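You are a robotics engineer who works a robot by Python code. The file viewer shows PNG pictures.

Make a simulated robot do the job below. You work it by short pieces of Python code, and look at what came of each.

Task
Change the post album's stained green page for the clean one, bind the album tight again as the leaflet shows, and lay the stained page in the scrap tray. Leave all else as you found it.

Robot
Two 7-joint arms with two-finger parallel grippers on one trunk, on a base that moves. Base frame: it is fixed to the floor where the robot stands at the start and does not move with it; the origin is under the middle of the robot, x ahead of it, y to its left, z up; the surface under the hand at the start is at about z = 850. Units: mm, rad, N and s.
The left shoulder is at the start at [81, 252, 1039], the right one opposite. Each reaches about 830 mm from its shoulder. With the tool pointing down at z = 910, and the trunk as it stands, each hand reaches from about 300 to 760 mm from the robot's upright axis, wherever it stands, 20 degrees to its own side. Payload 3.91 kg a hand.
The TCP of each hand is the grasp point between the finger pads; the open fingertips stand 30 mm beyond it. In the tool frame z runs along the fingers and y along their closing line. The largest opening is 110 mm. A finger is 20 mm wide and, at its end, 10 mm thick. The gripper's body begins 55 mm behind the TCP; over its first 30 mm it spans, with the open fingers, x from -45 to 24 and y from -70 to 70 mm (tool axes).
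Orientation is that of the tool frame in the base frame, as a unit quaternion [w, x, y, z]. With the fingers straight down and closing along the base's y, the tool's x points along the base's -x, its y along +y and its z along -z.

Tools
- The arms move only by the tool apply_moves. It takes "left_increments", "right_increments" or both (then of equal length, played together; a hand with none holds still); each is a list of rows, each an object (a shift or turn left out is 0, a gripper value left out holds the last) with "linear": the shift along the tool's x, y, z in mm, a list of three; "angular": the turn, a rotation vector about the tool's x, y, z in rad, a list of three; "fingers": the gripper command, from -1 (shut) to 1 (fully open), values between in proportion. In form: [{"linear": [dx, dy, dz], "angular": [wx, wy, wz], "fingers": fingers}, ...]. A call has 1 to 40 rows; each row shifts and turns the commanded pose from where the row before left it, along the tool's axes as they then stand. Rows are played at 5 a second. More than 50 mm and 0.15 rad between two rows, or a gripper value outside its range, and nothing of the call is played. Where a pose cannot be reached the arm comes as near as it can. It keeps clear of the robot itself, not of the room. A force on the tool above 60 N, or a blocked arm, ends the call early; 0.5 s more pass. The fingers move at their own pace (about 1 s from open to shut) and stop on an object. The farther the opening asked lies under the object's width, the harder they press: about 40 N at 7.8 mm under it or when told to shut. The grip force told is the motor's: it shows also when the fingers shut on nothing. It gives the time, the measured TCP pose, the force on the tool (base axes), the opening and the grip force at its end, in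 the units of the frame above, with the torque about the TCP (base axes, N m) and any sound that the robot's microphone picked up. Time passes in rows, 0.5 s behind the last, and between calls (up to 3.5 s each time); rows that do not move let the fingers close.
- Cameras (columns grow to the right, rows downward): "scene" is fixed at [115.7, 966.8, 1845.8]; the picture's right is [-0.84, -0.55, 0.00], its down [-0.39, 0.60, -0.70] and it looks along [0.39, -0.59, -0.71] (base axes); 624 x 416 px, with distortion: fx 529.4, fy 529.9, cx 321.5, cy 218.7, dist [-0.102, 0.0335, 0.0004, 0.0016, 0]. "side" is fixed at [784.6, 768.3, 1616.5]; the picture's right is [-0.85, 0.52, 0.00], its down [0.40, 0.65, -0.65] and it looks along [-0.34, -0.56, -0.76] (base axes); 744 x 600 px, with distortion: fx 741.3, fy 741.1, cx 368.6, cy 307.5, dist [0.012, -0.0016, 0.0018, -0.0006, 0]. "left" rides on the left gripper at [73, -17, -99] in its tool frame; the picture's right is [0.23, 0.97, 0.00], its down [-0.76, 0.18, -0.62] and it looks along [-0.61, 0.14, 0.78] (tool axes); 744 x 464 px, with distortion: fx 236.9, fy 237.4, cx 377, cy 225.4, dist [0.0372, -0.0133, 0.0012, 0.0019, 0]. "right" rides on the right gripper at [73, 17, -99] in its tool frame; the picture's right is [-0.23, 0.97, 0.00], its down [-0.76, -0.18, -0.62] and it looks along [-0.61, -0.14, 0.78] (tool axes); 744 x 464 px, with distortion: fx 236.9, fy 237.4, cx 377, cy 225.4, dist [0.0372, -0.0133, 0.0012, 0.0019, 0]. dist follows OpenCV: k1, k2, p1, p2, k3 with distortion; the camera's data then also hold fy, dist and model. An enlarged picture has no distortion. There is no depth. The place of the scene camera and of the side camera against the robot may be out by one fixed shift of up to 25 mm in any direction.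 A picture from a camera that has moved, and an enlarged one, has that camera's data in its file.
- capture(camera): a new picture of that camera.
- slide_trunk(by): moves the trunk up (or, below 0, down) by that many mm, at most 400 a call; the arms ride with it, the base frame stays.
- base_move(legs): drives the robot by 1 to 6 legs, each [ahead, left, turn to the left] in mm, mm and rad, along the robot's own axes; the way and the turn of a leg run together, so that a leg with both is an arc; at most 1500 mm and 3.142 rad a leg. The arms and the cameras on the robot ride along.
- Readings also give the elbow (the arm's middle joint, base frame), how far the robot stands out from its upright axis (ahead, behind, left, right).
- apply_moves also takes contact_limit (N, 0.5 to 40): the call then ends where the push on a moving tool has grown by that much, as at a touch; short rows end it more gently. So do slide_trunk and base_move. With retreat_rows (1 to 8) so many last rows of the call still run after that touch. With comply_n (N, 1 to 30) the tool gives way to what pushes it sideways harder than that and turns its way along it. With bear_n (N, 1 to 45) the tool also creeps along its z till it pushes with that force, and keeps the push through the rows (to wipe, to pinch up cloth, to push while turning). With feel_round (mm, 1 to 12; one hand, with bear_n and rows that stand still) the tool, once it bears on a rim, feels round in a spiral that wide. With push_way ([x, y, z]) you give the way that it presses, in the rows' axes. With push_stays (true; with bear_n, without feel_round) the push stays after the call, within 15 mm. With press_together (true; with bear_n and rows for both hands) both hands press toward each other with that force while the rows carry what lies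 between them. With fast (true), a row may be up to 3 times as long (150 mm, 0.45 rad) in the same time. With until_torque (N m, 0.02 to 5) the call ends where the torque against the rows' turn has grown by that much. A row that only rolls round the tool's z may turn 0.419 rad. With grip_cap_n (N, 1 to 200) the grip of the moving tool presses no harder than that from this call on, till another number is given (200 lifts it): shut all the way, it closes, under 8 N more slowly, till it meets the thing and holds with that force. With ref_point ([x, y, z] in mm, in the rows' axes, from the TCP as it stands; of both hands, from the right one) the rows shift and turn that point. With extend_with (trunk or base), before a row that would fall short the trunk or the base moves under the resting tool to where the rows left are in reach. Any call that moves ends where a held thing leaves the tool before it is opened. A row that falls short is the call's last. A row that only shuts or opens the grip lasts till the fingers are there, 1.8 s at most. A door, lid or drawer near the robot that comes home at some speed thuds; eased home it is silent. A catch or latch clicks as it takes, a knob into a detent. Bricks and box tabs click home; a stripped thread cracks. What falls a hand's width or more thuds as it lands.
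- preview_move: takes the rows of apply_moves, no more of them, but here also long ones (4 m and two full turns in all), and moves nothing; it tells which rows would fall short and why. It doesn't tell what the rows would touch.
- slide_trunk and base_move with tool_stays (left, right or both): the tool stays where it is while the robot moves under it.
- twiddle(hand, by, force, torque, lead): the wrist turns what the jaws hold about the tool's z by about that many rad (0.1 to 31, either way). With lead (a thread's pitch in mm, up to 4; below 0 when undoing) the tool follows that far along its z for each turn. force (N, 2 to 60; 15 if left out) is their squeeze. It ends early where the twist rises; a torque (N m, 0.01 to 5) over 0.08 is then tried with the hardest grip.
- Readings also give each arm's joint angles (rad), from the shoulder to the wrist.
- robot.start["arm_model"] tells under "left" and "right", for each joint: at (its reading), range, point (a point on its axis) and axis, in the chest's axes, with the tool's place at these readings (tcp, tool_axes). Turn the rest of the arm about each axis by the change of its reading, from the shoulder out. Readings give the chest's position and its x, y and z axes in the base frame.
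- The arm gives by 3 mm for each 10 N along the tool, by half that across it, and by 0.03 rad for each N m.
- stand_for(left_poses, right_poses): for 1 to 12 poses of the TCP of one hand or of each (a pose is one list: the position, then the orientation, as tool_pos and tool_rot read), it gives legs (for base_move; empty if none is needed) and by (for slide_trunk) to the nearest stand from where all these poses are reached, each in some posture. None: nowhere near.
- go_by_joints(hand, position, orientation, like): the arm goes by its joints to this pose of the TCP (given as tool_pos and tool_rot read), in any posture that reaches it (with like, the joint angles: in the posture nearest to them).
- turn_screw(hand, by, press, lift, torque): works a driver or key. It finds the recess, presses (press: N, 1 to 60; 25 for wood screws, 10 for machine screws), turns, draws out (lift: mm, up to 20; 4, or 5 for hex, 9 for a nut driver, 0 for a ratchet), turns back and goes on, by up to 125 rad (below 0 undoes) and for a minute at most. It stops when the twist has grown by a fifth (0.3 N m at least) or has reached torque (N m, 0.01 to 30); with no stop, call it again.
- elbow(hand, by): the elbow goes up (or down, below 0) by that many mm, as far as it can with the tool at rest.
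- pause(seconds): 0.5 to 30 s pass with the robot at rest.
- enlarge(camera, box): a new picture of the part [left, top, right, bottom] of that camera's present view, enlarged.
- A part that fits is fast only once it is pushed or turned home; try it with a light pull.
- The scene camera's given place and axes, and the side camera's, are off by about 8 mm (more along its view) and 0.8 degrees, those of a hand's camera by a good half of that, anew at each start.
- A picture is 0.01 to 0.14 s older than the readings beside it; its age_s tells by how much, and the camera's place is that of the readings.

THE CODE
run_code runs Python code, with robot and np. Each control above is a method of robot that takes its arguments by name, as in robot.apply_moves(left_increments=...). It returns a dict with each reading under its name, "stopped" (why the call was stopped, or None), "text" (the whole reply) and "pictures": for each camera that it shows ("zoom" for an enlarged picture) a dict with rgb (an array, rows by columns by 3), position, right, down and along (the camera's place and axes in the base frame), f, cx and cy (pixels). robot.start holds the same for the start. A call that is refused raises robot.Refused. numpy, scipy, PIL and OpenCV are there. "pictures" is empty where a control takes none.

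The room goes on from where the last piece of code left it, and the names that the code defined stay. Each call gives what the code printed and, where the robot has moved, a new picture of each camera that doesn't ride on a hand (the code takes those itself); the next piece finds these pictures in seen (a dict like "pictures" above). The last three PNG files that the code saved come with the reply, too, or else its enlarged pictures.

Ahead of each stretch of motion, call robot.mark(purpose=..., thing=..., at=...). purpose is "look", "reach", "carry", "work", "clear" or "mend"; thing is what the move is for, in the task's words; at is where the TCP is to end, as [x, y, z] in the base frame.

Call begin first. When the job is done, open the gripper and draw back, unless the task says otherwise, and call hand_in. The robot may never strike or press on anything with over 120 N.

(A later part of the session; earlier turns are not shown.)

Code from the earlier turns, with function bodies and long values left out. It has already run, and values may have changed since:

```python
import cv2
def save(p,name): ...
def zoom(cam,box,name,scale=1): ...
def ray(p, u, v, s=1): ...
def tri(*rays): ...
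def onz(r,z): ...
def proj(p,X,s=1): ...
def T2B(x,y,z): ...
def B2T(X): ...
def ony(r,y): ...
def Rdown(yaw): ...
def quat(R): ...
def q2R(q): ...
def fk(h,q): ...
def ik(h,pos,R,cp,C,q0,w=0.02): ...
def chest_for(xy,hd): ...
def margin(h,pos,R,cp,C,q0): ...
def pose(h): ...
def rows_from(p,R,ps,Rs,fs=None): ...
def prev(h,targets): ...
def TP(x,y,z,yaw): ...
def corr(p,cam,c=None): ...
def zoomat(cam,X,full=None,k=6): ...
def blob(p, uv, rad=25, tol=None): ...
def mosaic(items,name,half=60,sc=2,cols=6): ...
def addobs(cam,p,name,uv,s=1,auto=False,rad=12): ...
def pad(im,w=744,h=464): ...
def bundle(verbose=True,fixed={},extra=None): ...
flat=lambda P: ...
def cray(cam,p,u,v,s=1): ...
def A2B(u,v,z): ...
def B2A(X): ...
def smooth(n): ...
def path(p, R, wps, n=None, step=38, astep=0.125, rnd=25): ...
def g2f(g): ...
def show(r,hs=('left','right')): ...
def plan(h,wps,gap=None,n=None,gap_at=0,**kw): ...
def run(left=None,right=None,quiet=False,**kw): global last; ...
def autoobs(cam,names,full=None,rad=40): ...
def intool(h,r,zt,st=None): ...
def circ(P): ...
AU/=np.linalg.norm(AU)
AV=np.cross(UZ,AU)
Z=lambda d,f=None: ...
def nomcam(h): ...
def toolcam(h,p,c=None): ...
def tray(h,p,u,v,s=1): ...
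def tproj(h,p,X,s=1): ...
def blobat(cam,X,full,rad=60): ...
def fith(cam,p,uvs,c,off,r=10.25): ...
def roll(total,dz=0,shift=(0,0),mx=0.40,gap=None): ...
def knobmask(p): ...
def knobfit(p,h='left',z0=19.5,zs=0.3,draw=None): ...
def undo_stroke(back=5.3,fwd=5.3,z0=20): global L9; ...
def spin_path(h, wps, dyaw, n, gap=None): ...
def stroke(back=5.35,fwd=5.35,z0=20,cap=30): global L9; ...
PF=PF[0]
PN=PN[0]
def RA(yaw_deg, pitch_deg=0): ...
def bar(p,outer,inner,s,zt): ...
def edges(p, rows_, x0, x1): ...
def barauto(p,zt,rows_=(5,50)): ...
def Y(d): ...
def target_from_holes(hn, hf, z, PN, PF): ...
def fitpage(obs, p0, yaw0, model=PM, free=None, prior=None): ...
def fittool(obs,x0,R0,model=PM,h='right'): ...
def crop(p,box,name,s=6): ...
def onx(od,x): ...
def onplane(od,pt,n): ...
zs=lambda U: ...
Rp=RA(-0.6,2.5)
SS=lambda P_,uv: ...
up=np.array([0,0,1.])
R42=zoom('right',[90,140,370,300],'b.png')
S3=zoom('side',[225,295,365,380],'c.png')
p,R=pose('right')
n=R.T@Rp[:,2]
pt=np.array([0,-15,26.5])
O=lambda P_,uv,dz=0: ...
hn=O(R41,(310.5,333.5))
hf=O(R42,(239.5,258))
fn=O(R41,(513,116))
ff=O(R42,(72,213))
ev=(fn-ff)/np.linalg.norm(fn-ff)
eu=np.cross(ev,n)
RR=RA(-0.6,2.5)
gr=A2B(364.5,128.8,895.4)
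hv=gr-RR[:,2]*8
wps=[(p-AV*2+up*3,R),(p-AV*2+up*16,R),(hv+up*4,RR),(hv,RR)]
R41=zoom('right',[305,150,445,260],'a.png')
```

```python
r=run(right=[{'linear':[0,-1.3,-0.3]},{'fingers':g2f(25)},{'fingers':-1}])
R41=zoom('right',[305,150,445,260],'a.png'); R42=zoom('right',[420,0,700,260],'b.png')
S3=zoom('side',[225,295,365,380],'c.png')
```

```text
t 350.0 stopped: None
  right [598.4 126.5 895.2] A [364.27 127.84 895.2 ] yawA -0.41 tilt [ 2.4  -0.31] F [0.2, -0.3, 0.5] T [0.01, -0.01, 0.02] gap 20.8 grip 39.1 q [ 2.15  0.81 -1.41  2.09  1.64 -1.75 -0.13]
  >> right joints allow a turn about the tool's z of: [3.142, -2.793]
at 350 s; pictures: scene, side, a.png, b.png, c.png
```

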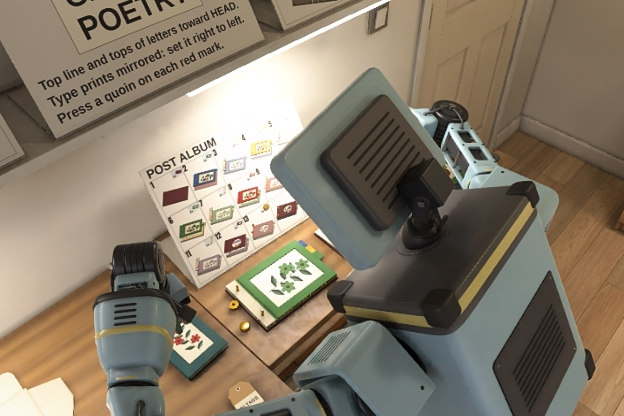

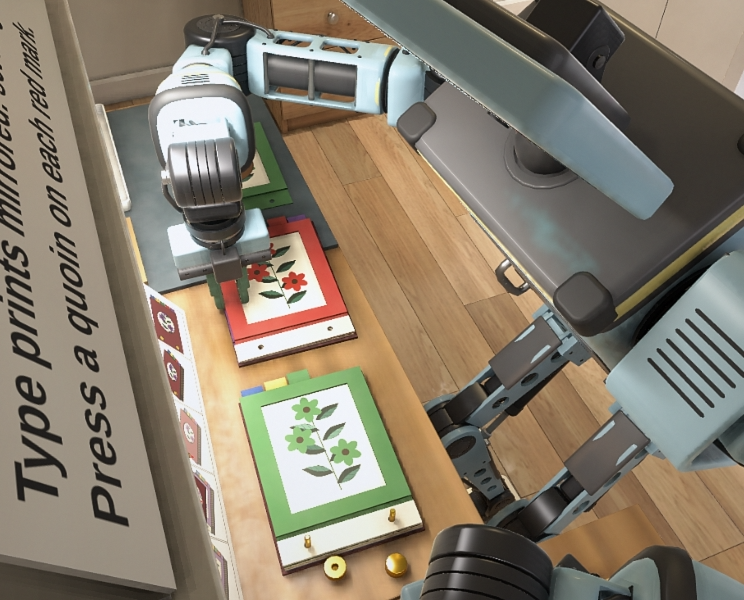

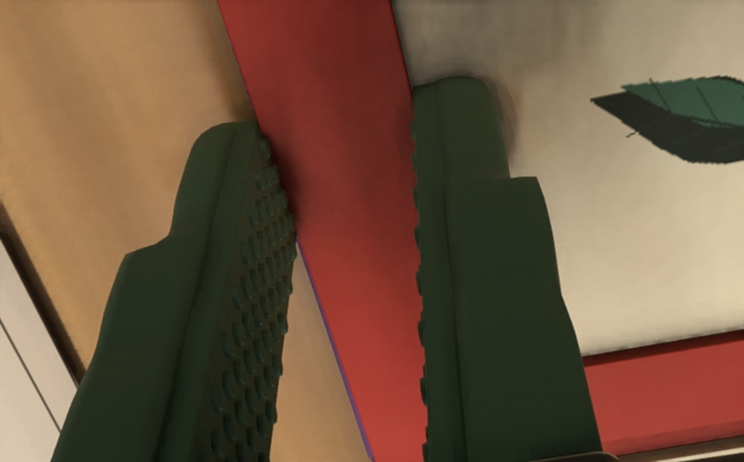

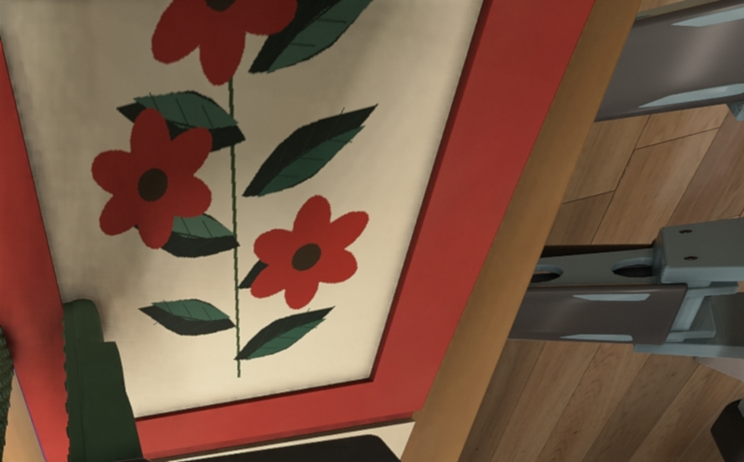

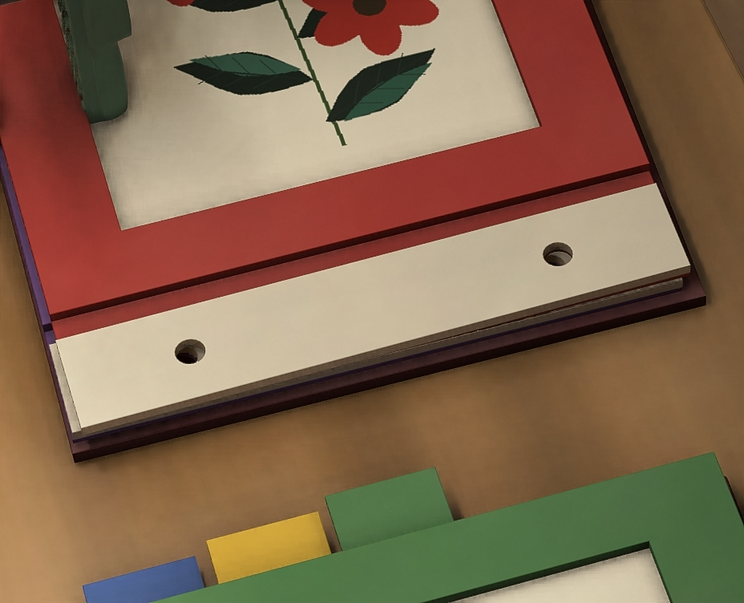

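```python
p,R=pose('right')
hfw=A2B(*SS(S3,(190,351.5)))+AU*0.6; hnw=A2B(*SS(S3,(558,254.5)))+AU*0.15
HN=R.T@(hnw-p); HF=R.T@(hfw-p); print(HN,HF)
tp,tR=target_from_holes(HN,HF,923.5,PN,PF); print(B2A(tp),np.degrees(np.arctan2(tR[:,0]@AV,tR[:,0]@AU)))
tA=B2A(tp)
wps=[(p+up*7,R),(A2B(350,130,908),tR),(A2B(200,138,908),tR),(A2B(135,tA[1],923.5),tR),(tp,tR)]
rows=plan('right',wps,rnd=8,step=26)
print(len(rows),[np.round(x['linear'],0).tolist() for x in rows])
robot.mark(purpose='carry',thing='red page with its spacer',at=tp.tolist())
r=run(right=rows)
S1=zoom('side',[270,470,434,580],'a.png'); C1=zoom('scene',[215,255,335,335],'b.png'); R42=zoom('right',[420,0,700,260],'c.png')
```

```text
[-84.82 107.36  27.65] [-85.47  17.66  27.18]
[101.12 139.78 923.5 ] -0.7446749155020722
14 [[0.0, 0.0, -4.0], [-8.0, -1.0, -7.0], [-20.0, -1.0, -3.0], [-25.0, -1.0, 0.0], [-25.0, -1.0, 0.0], [-25.0, -1.0, 0.0], [-25.0, -1.0, 0.0], [-25.0, -1.0, 0.0], [-25.0, -1.0, -3.0], [-24.0, -0.0, -6.0], [-24.0, -0.0, -6.0], [-20.0, 0.0, -1.0], [-12.0, 0.0, 0.0], [-4.0, 0.0, 0.0]]
t 353.3 stopped: None
  right [668.9 381.  923.7] A [100.49 140.45 923.7 ] yawA -0.74 tilt [0.07 0.09] F [0.5, 0.8, -0.6] T [-0.01, -0.06, -0.02] gap 20.8 grip 40.1 q [ 2.23  0.02 -1.42  1.42  1.61 -1.73 -0.01]
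  >> right joints allow a turn about the tool's z of: [2.967, -2.967]
at 353 s; pictures: scene, side, a.png, b.png, c.png
```

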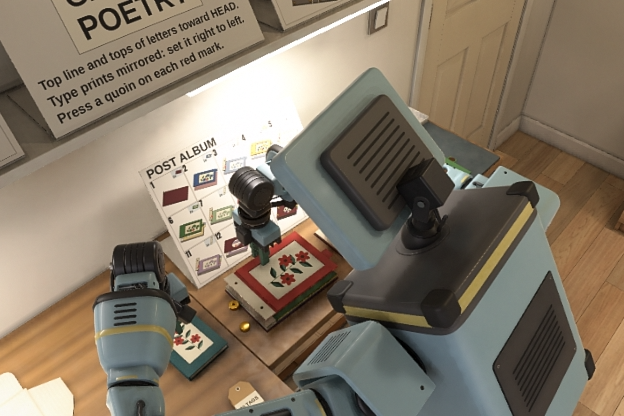

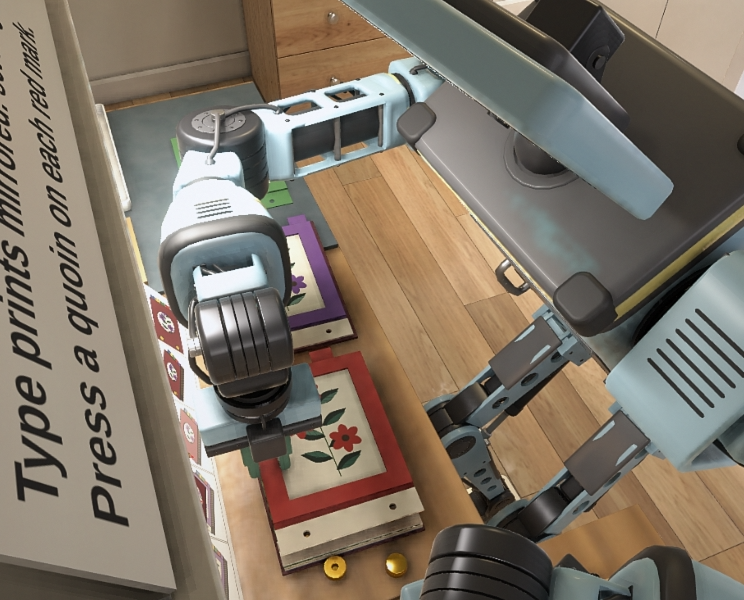

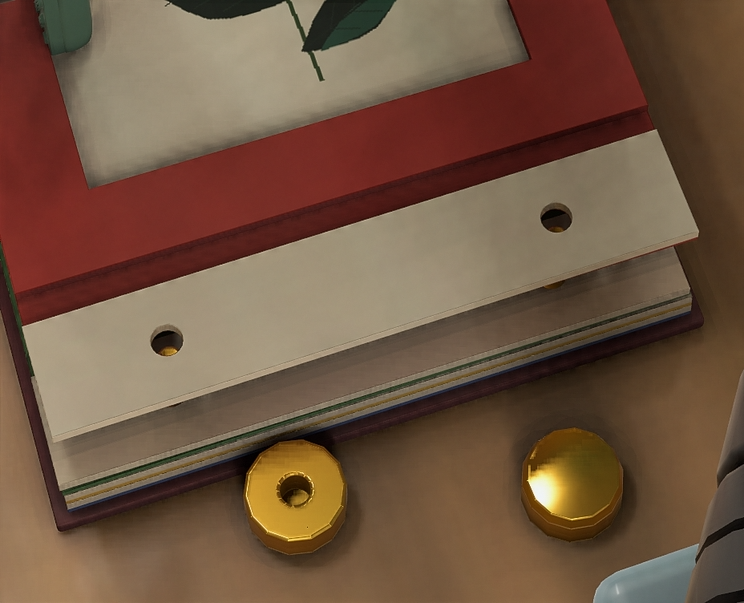

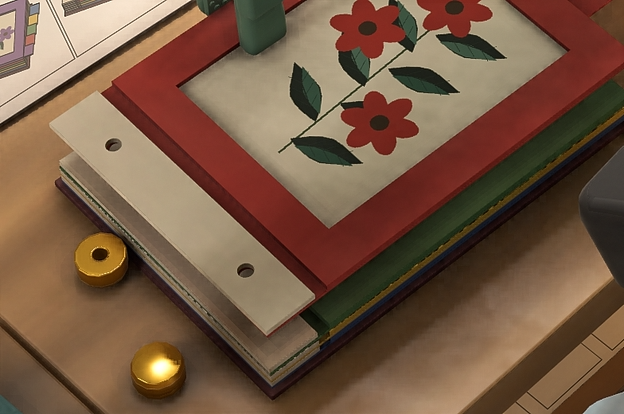

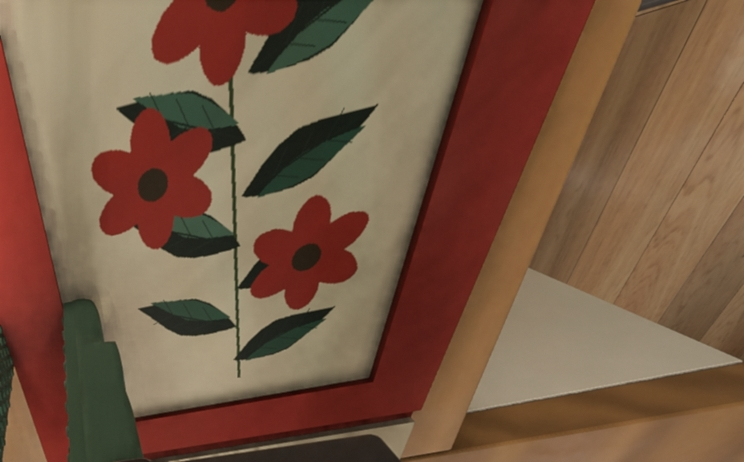

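```python
def holes2(S,C,sf,sn,cf,cn):
    out=[]
    for s_,c_,P_ in ((sf,cf,PF),(sn,cn,PN)):
        X,e=tri(cray('side',S,*s_),cray('scene',C,*c_)); out.append(X)
        print('hole',B2A(X),'err',e,'post-hole dU,dV',(B2A(P_)-B2A(X))[:2], 'side only',B2A(onz(cray('side',S,*s_),X[2]))[:2])
    return out
hfw,hnw=holes2(S1,C1,(167,341),(556,218),(113.5,145),(245.5,270))
for z in (895,896,897): print(z,B2A(onz(cray('side',S1,167,341),z)),B2A(onz(cray('side',S1,556,218),z)))
print('post tops now',B2A(onz(cray('side',S1,170.5,356),887.2)),B2A(onz(cray('side',S1,557,235),887.5)))
```

```text
hole [ 14.92 123.75 895.94] err [0.0, 0.0] post-hole dU,dV [ 0.51 -0.49] side only [ 14.92 123.75]
hole [ 14.99  34.06 895.71] err [0.1, 0.1] post-hole dU,dV [-0.09 -0.55] side only [14.84 34.06]
895 [ 15.33 123.69 895.  ] [ 15.15  33.92 895.  ]
896 [ 14.89 123.75 896.  ] [ 14.71  34.11 896.  ]
897 [ 14.45 123.81 897.  ] [ 14.27  34.3  897.  ]
post tops now [ 15.21 123.4  887.2 ] [ 14.54  33.67 887.5 ]
at 353 s; pictures: none, as the robot has not moved
```

```python
r=run(right=[{'linear':[-0.2,0.25,2.0]},{'linear':[-0.1,0.1,1.5]}],contact_limit=2.5)
S1=zoom('side',[270,470,434,580],'a.png'); C1=zoom('scene',[215,255,335,335],'b.png')
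```

```text
t 353.9 stopped: None
  right [671.1 381.3 920.1] A [ 99.71 142.52 920.1 ] yawA -0.90 tilt [0.07 0.09] F [-0.3, -0.1, 0.0] T [-0.01, -0.04, 0.0] gap 20.8 grip 39.7 q [ 2.22  0.03 -1.42  1.42  1.61 -1.73 -0.01]
  >> right joints allow a turn about the tool's z of: [2.967, -2.967]
at 354 s; pictures: scene, side, a.png, b.png
```

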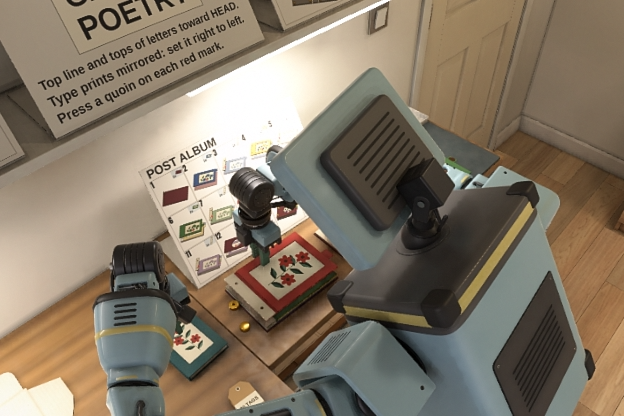

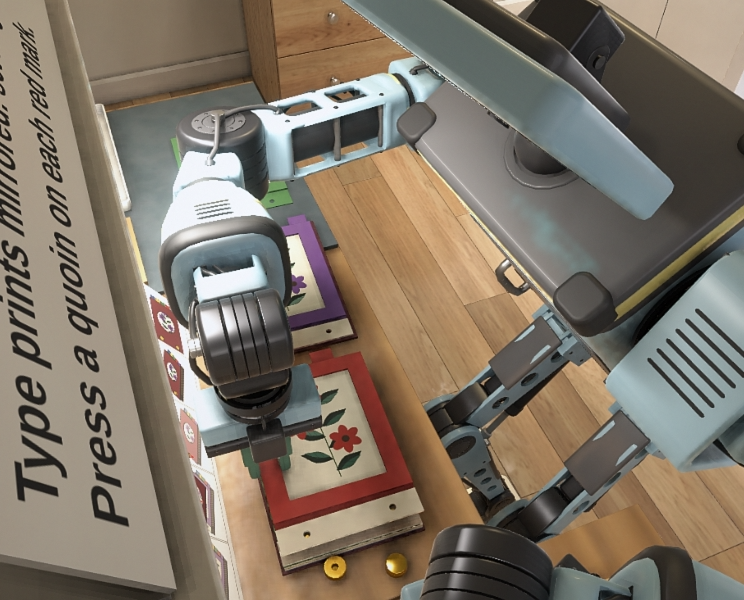

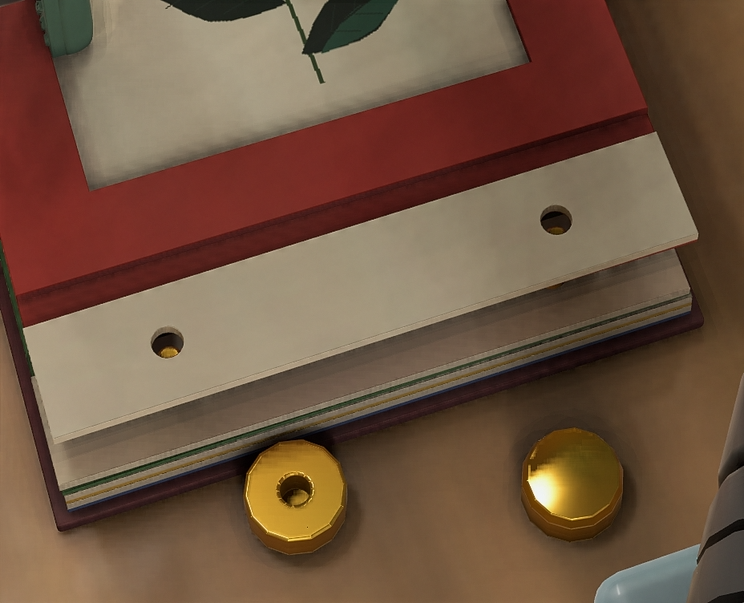

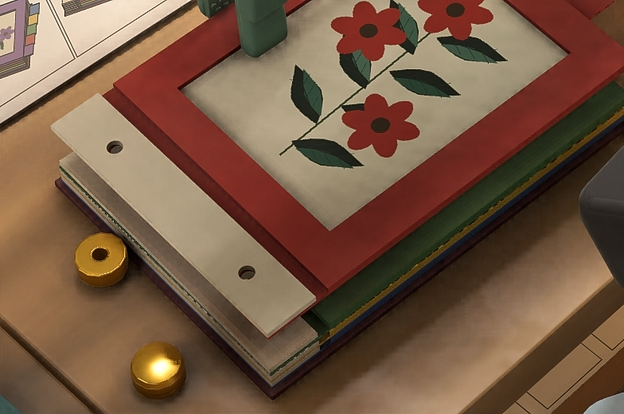

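```python
def holefit(P_,uv,rad):
    im=P_['rgb'].astype(np.float32); x0,y0=int(uv[0]),int(uv[1]); w=int(rad*1.6)
    g=cv2.GaussianBlur(im,(0,0),0.6)
    from scipy.ndimage import map_coordinates
    c=np.array(uv,float)
    for it in range(3):
        pts=[]
        for a in np.linspace(0,2*np.pi,40,endpoint=False):
            rr=np.arange(rad*1.5,rad*0.45,-0.2); xs=c[0]+rr*np.cos(a); ys=c[1]+rr*np.sin(a)
            v=np.stack([map_coordinates(g[...,k],[ys,xs],order=1) for k in range(3)],1)
            d=np.linalg.norm(v-v[:4].mean(0),axis=1); 
            thr=max(9,0.0); i=np.argmax(d>thr)
            if d[i]<=thr: continue
            j=min(i+10,len(d)-1); half=d[i:j+1].max()/2; k=np.argmax(d>max(half,thr*0.6))
            pts.append((xs[k],ys[k]))
        pts=np.array(pts,np.float32); e=cv2.fitEllipse(pts); c=np.array(e[0])
    return c,np.array(e[1])
def holesauto(S,C,sf,sn,cf,cn):
    f=[holefit(S,sf,16),holefit(S,sn,16),holefit(C,cf,8),holefit(C,cn,8)]
    print([(a.round(1).tolist(),b.round(1).tolist()) for a,b in f])
    return holes2(S,C,*[a for a,b in f])
hfw,hnw=holesauto(S1,C1,(167.5,343),(556,220),(115,147.5),(247,272.5))
```

```text
[([166.8, 341.9], [31.6, 32.9]), ([555.7, 219.4], [29.6, 31.7]), ([114.3, 146.6], [13.0, 16.3]), ([246.3, 272.1], [13.7, 16.9])]
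hole [ 15.25 123.76 894.59] err [0.1, 0.1] post-hole dU,dV [ 0.19 -0.49] side only [ 15.32 123.76]
hole [ 15.26  33.94 894.17] err [0.0, 0.0] post-hole dU,dV [-0.35 -0.44] side only [15.22 33.94]
at 354 s; pictures: none, as the robot has not moved
```

```python
rows=[{'linear':[-0.7,0.3,0.8]},Z(1.0),Z(1.0),Z(1.0),Z(1.0),Z(1.5),Z(1.5)]
r=run(right=rows,contact_limit=2.5,comply_n=1.0)
S1=zoom('side',[270,470,434,580],'a.png'); C1=zoom('scene',[215,255,335,335],'b.png')
```

```text
t 355.7 stopped: None
  right [670.1 382.3 912.9] A [ 98.95 141.33 912.9 ] yawA -0.90 tilt [0.07 0.09] F [-0.1, -0.5, -1.0] T [0.0, -0.04, 0.0] gap 20.8 grip 39.9 q [ 2.21  0.02 -1.43  1.42  1.6  -1.72 -0.01]
  >> right joints allow a turn about the tool's z of: [2.967, -2.967]
at 356 s; pictures: scene, side, a.png, b.png
```

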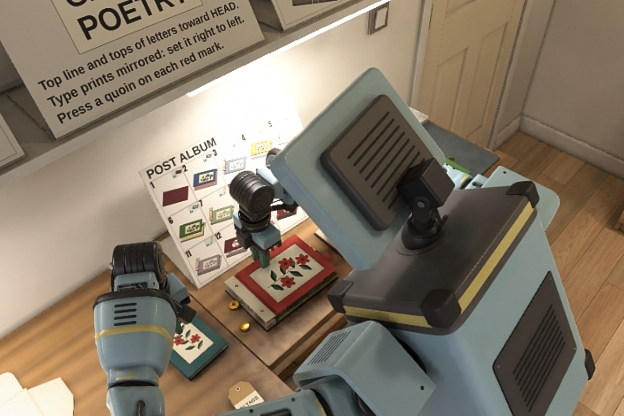

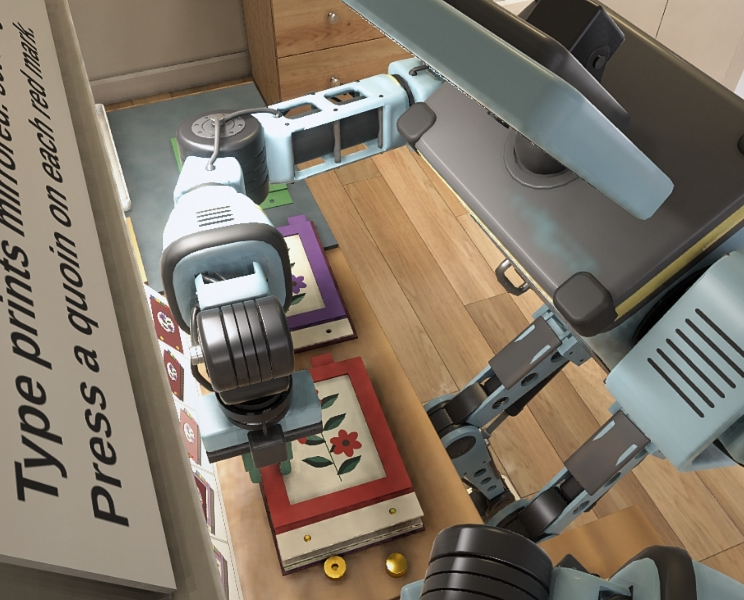

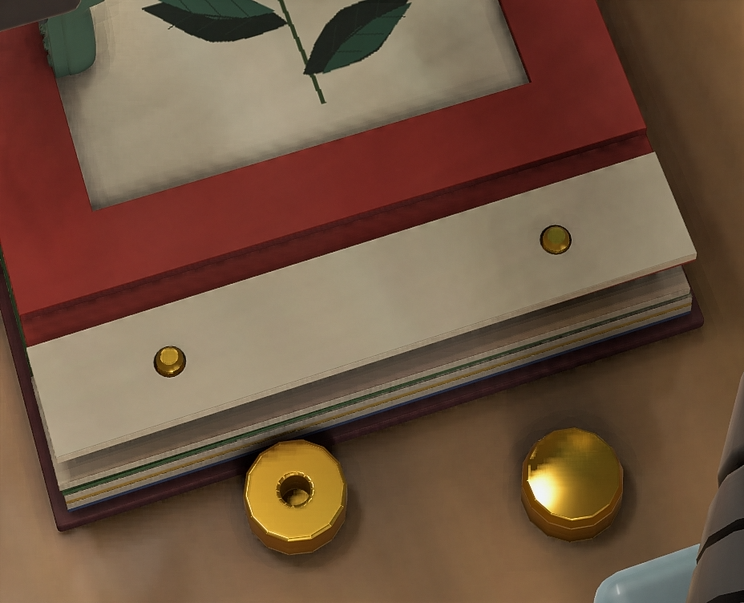

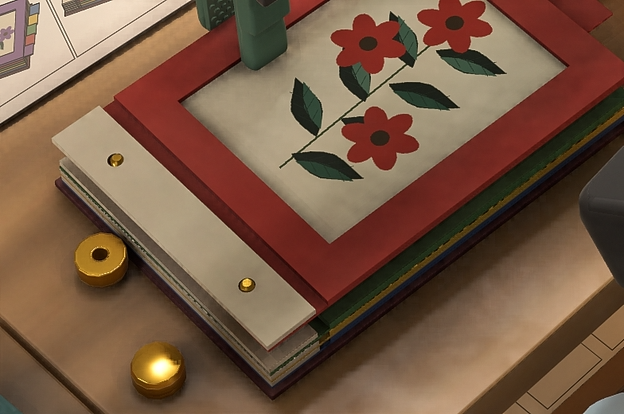

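```python
rows=[Z(2),Z(3),Z(3),Z(2.5),Z(1.5),Z(1.0),Z(0.8),Z(0.8)]
r=run(right=rows,contact_limit=3,comply_n=1.0)
S1=zoom('side',[270,470,434,580],'a.png'); C1=zoom('scene',[215,255,335,335],'b.png')
```

```text
t 356.7 stopped: stopped in row 3 (right hand): the force on the tool changed by as much as was asked; the commanded pose now lies on the row's line, as far along as the tool got
  right [669.9 382.4 910.4] A [ 98.9  141.11 910.4 ] yawA -0.90 tilt [0.07 0.09] F [-0.8, -0.1, -0.6] T [-0.01, -0.03, 0.0] gap 20.8 grip 40.5 q [ 2.2   0.02 -1.43  1.42  1.59 -1.72 -0.01]
  >> right joints allow a turn about the tool's z of: [2.967, -2.967]
  >> stopped in row 3 (right hand): the force on the tool changed by as much as was asked; the commanded pose now lies on the row's line, as far along as the tool got
at 357 s; pictures: scene, side, a.png, b.png
```

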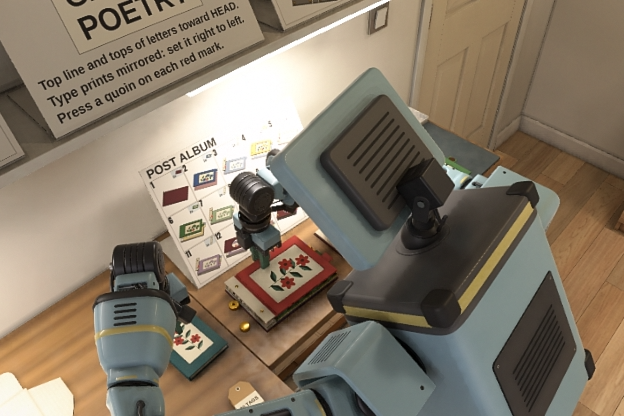

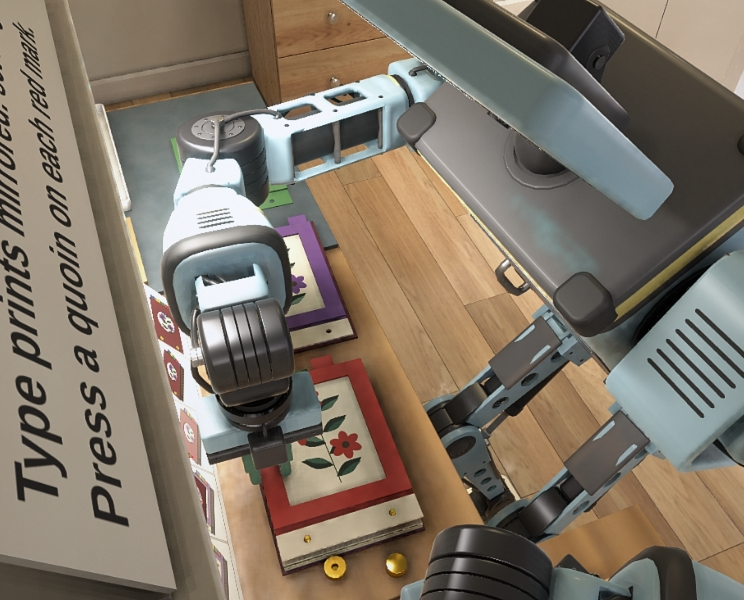

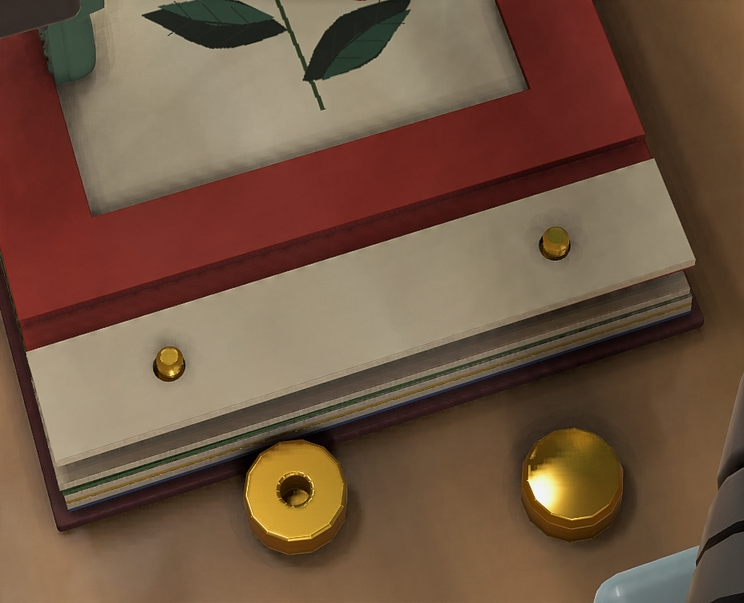

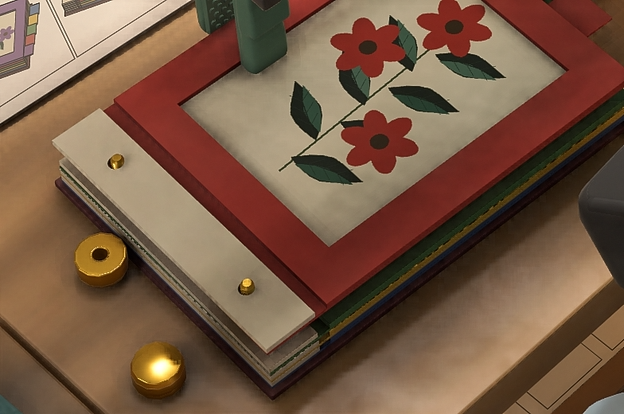

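```python
hfw,hnw=holesauto(S1,C1,(169,365),(555,245),(115,162),(246,287))
rows=[{'linear':[0.6,0.4,-0.3]},Z(1.0),Z(1.5),Z(2),Z(2.5),Z(2.0),Z(1.5),Z(1.0),Z(0.8),Z(0.8)]
r=run(right=rows,contact_limit=3.5,comply_n=1.0)
S1=zoom('side',[270,470,434,580],'a.png'); C1=zoom('scene',[215,255,335,335],'b.png')
```

```text
[([169.8, 363.2], [40.4, 42.6]), ([556.2, 246.0], [38.3, 40.6]), ([117.4, 162.1], [16.3, 19.8]), ([246.6, 287.0], [17.0, 17.8])]
hole [ 15.24 123.77 883.47] err [0.1, 0.1] post-hole dU,dV [ 0.19 -0.51] side only [ 15.3  123.77]
hole [ 14.11  34.05 883.91] err [0.4, 0.4] post-hole dU,dV [ 0.8  -0.55] side only [13.68 34.06]
t 359.1 stopped: None
  right [669.  383.  899.7] A [ 98.51 140.1  899.7 ] yawA -0.81 tilt [-0.06 -0.25] F [0.2, -0.1, 2.0] T [0.03, 0.14, 0.02] gap 20.8 grip 40.0 q [ 2.18  0.03 -1.44  1.43  1.58 -1.7  -0.01]
  >> right joints allow a turn about the tool's z of: [2.967, -2.967]
at 359 s; pictures: scene, side, a.png, b.png
```

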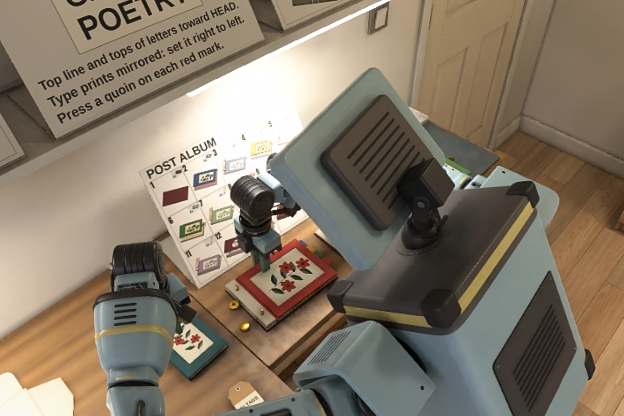

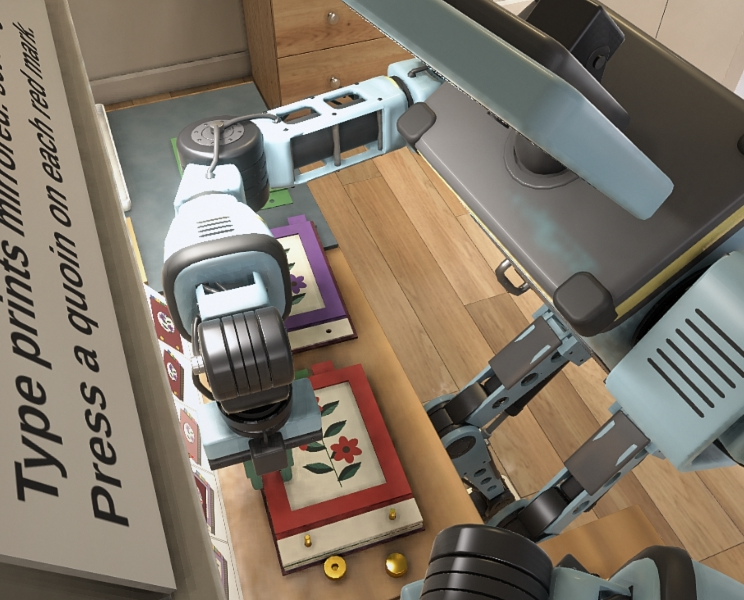

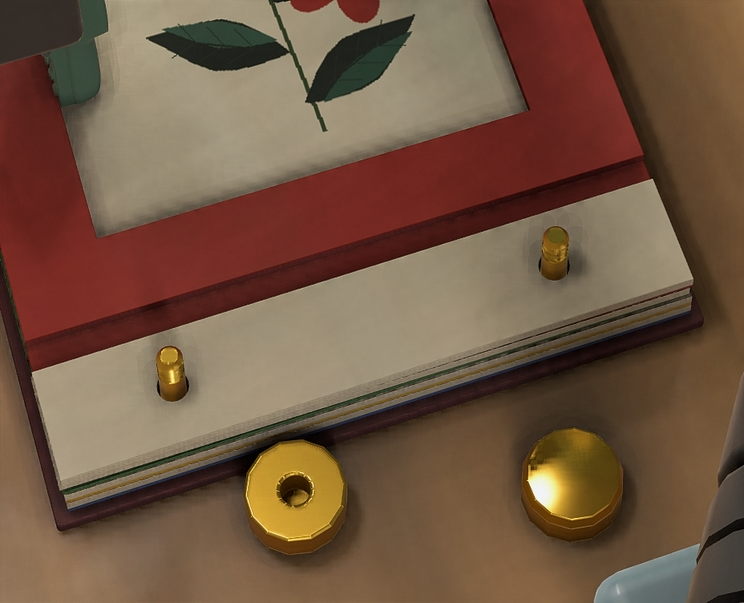

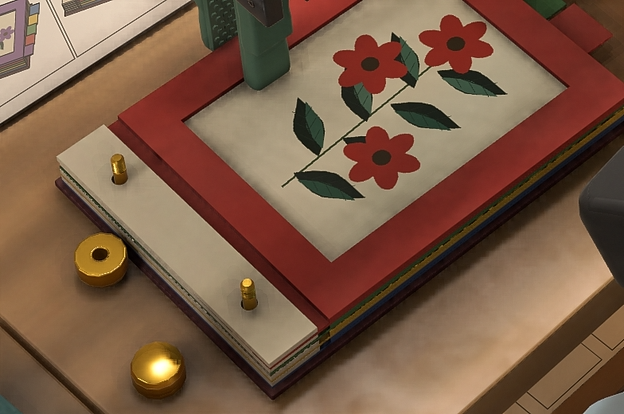

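```python
p,R=pose('right')
robot.mark(purpose='clear',thing='red page',at=(p+up*10).tolist())
r=run(right=[Z(-0.8),{'fingers':g2f(30)}],quiet=True)
p,R=pose('right')
RR=RA(-0.6,2.5); gr=A2B(363.5,129.5,890.9); hv=gr-RR[:,2]*8
robot.mark(purpose='reach',thing='purple page with its spacer',at=gr.tolist())
wps=[(p+up*11,R),(A2B(230,136,912),RR),(hv+up*4-AU*15,RR),(hv,RR)]
r=run(right=plan('right',wps,rnd=6,step=40))
R41=zoom('right',[305,150,445,260],'a.png')
print(barauto(R41,35))
S4=zoom('side',[222,315,292,371],'b.png'); S3=zoom('side',[225,295,365,380],'c.png')
```

```text
t 362.1 stopped: None
  right [599.3 127.3 898.4] A [363.29 128.54 898.4 ] yawA -0.65 tilt [2.25 0.24] F [-0.2, -0.1, -0.9] T [0.03, 0.0, 0.01] gap 30.4 grip 0.0 q [ 2.14  0.81 -1.38  2.09  1.64 -1.77 -0.12]
  >> right joints allow a turn about the tool's z of: [3.142, -2.793]
bar [[-11.36, 10.35], [-11.21, 10.32]]
-0.47475277400177296
at 362 s; pictures: scene, side, a.png, b.png, c.png
```

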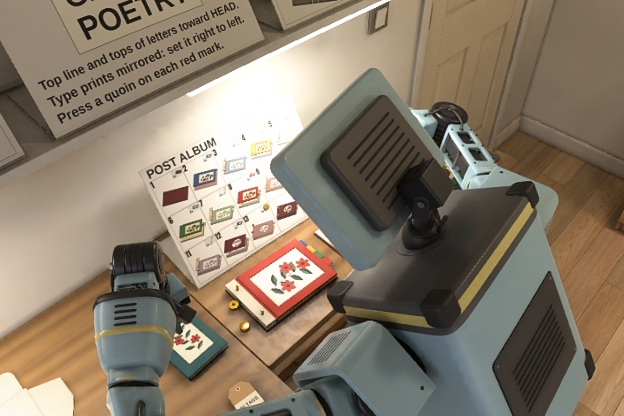

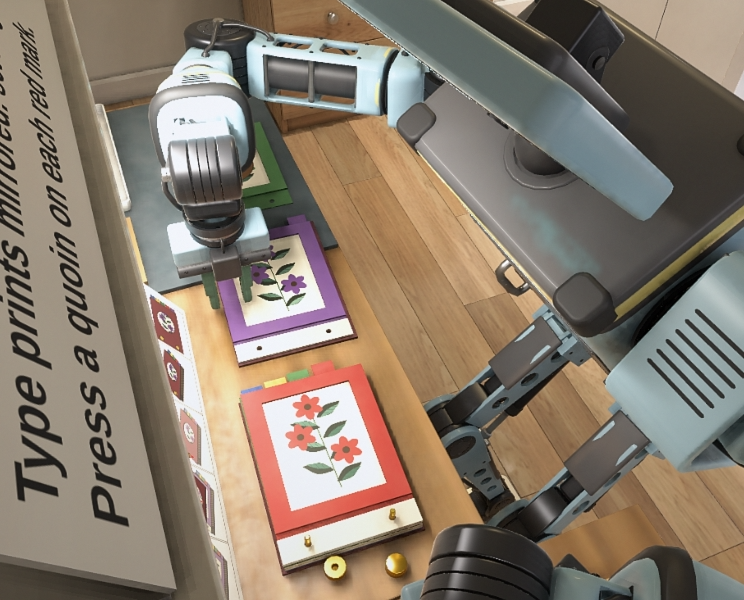

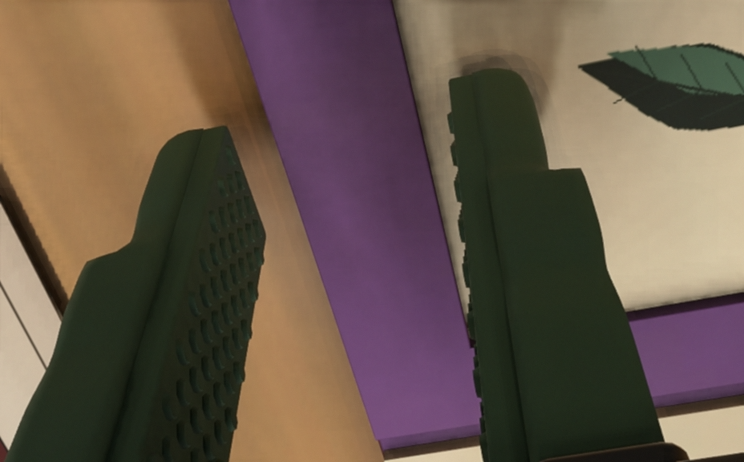

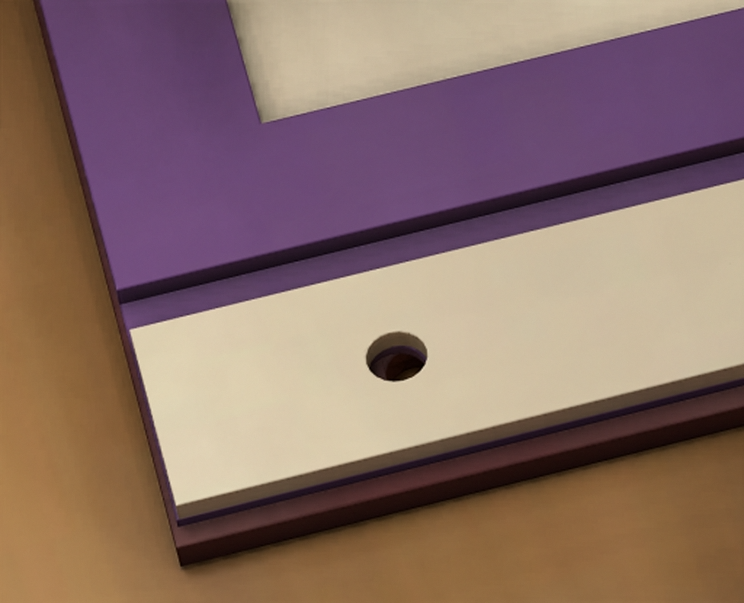

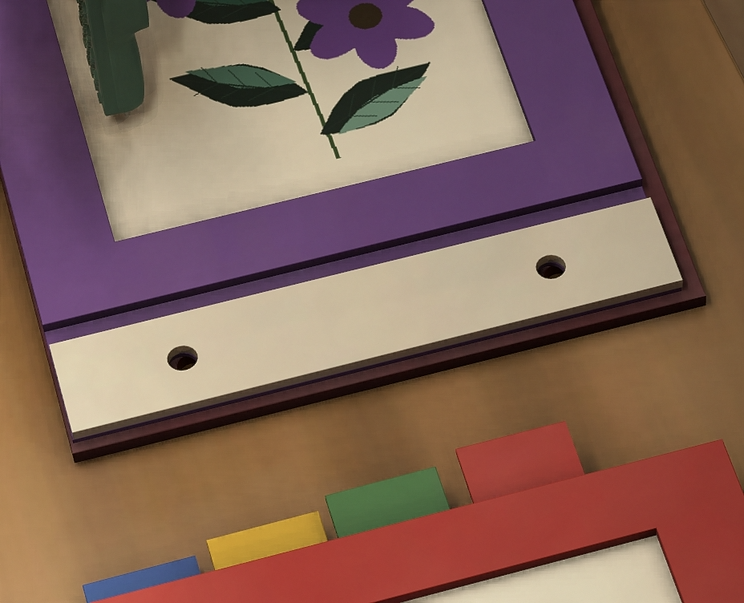

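```python
r=run(right=[{'linear':[0,-0.6,2.5]},Z(2.2),Z(1.5),Z(1),Z(0.8),Z(0.8),Z(0.8),Z(0.8)],contact_limit=2.5)
R41=zoom('right',[305,150,445,260],'a.png')
yb=barauto(R41,27.5); print(yb)
if r['stopped'] and abs(yb)<2.5:
    r=run(right=[{'linear':[0,float(yb*0.7),-0.3]},{'fingers':g2f(25)},{'fingers':-1}])
    R41=zoom('right',[305,150,445,260],'a.png')
    S3=zoom('side',[225,295,365,380],'c.png')
```

```text
t 364.1 stopped: stopped in row 8 (right hand): the force on the tool changed by as much as was asked; the commanded pose now lies on the row's line, as far along as the tool got
  right [600.7 125.7 890.9] A [364.54 130.26 890.9 ] yawA -0.65 tilt [2.36 0.01] F [0.6, -0.5, 1.1] T [-0.03, 0.01, 0.01] gap 30.3 grip 0.2 q [ 2.12  0.81 -1.38  2.09  1.62 -1.76 -0.12]
  >> right joints allow a turn about the tool's z of: [3.142, -2.793]
  >> stopped in row 8 (right hand): the force on the tool changed by as much as was asked; the commanded pose now lies on the row's line, as far along as the tool got
bar [[-10.29, 11.31], [-10.3, 11.3]]
0.5055773437863729
t 365.2 stopped: None
  right [600.7 125.7 890.9] A [364.54 130.26 890.9 ] yawA -0.65 tilt [2.36 0.01] F [0.6, -0.1, -0.4] T [0.01, 0.01, 0.01] gap 20.6 grip 40.1 q [ 2.12  0.81 -1.38  2.09  1.62 -1.76 -0.12]
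  >> right joints allow a turn about the tool's z of: [3.142, -2.793]
at 365 s; pictures: scene, side, a.png, c.png
```

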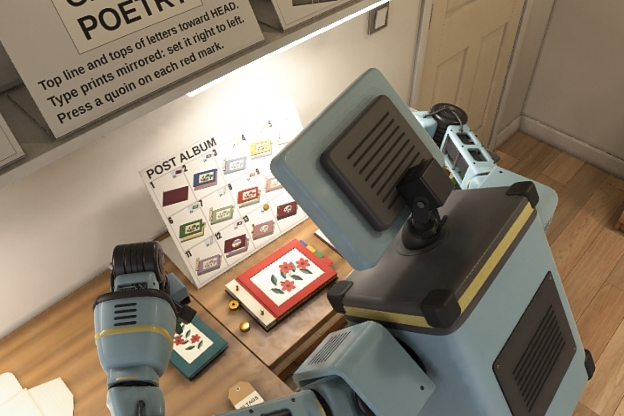

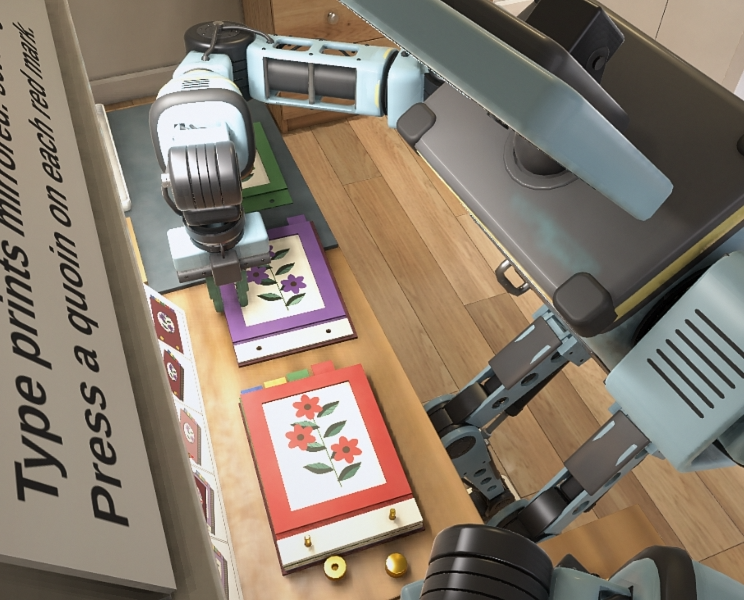

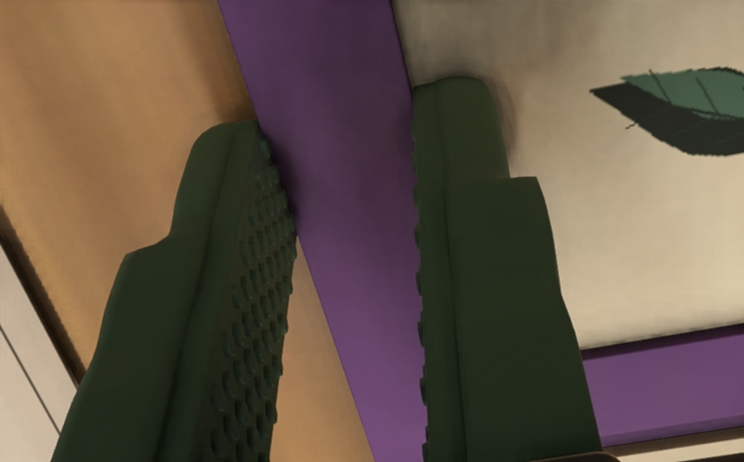

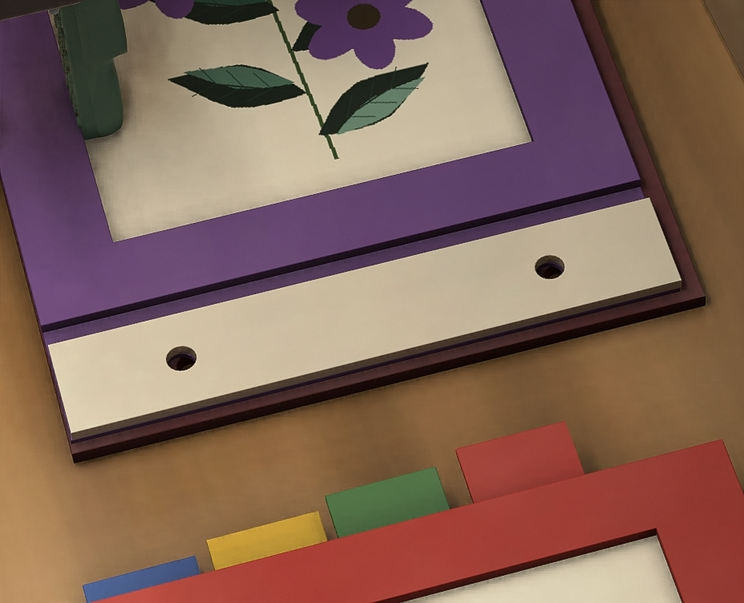

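```python
p,R=pose('right')
PF=A2B(15.2,123.4,887.2); PN=A2B(14.6,33.7,887.5)
hfw=onz(cray('side',S3,181,358.5),860.2); hnw=onz(cray('side',S3,549.5,267),860.2)
HN=R.T@(hnw-p); HF=R.T@(hfw-p); print(HN,HF)
tp,tR=target_from_holes(HN,HF,923,PN,PF); print(B2A(tp),np.degrees(np.arctan2(tR[:,0]@AV,tR[:,0]@AU)))
tA=B2A(tp)
wps=[(p+up*12,R),(A2B(352,131,912),tR),(A2B(200,138,912),tR),(A2B(138,tA[1],923),tR),(tp,tR)]
rows=plan('right',wps,rnd=8,step=26)
print(len(rows),[np.round(x['linear'],0).tolist() for x in rows])
robot.mark(purpose='carry',thing='purple page with its spacer',at=tp.tolist())
r=run(right=rows)
S1=zoom('side',[270,470,434,580],'a.png'); C1=zoom('scene',[215,255,335,335],'b.png')
```

```text
[-84.38 108.13  27.19] [-84.18  18.44  27.24]
[ 99.47 141.45 923.  ] -0.25850049047333473
15 [[0.0, -0.0, -4.0], [-3.0, -0.0, -10.0], [-15.0, -1.0, -8.0], [-24.0, -1.0, -0.0], [-24.0, -1.0, 0.0], [-24.0, -1.0, 0.0], [-24.0, -1.0, 0.0], [-24.0, -1.0, 0.0], [-24.0, -1.0, -0.0], [-24.0, -1.0, -3.0], [-24.0, -1.0, -4.0], [-23.0, -1.0, -3.0], [-18.0, 0.0, -0.0], [-11.0, 0.0, 0.0], [-4.0, 0.0, 0.0]]
t 368.7 stopped: None
  right [668.9 382.1 923.7] A [ 99.41 140.2  923.7 ] yawA -0.33 tilt [0.23 0.11] F [1.0, 0.0, -0.8] T [-0.03, -0.03, -0.02] gap 20.6 grip 39.7 q [ 2.2   0.01 -1.4   1.41  1.58 -1.75 -0.02]
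  >> right joints allow a turn about the tool's z of: [2.967, -2.967]
at 369 s; pictures: scene, side, a.png, b.png
```

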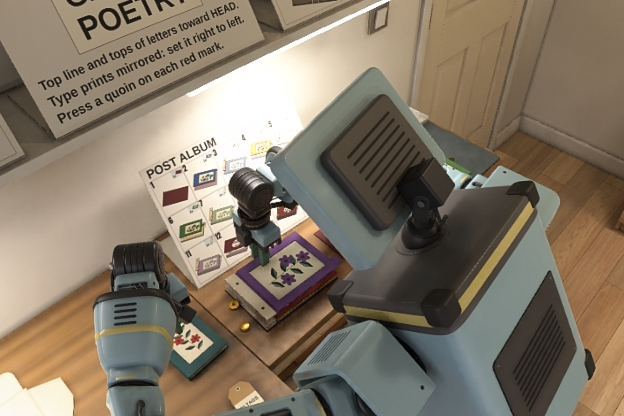

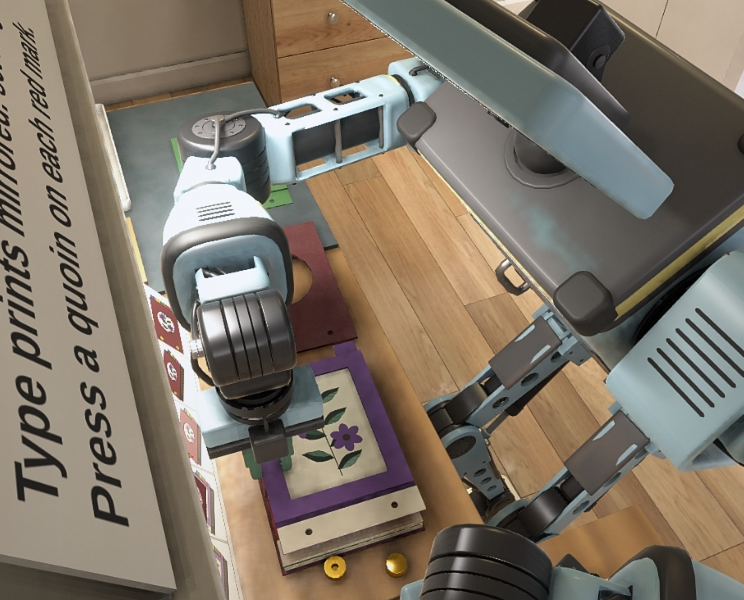

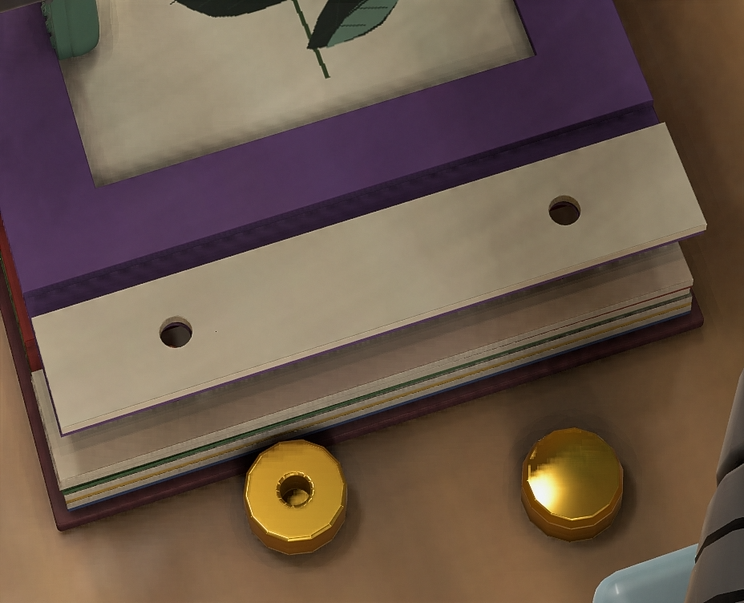

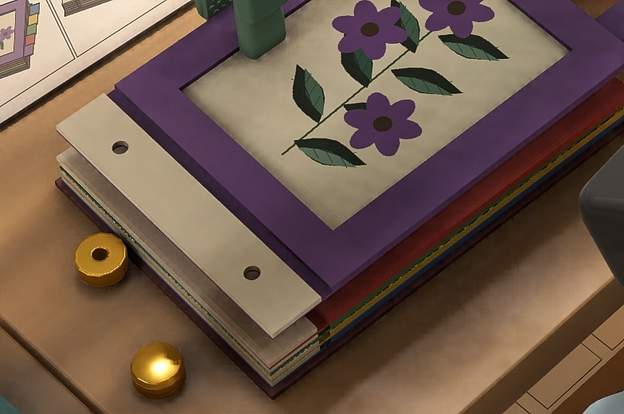

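```python
hfw,hnw=holesauto(S1,C1,(175.5,332),(564.5,210),(120.5,147.5),(252,273))
```

```text
[([175.3, 331.6], [31.3, 33.0]), ([564.1, 209.9], [29.6, 31.9]), ([119.7, 147.0], [13.0, 16.3]), ([251.5, 272.5], [14.0, 16.9])]
hole [ 16.53 121.42 895.39] err [0.1, 0.1] post-hole dU,dV [-1.33  1.98] side only [ 16.64 121.43]
hole [ 16.28  31.61 895.33] err [0.0, 0.0] post-hole dU,dV [-1.68  2.09] side only [16.25 31.61]
at 369 s; pictures: none, as the robot has not moved
```

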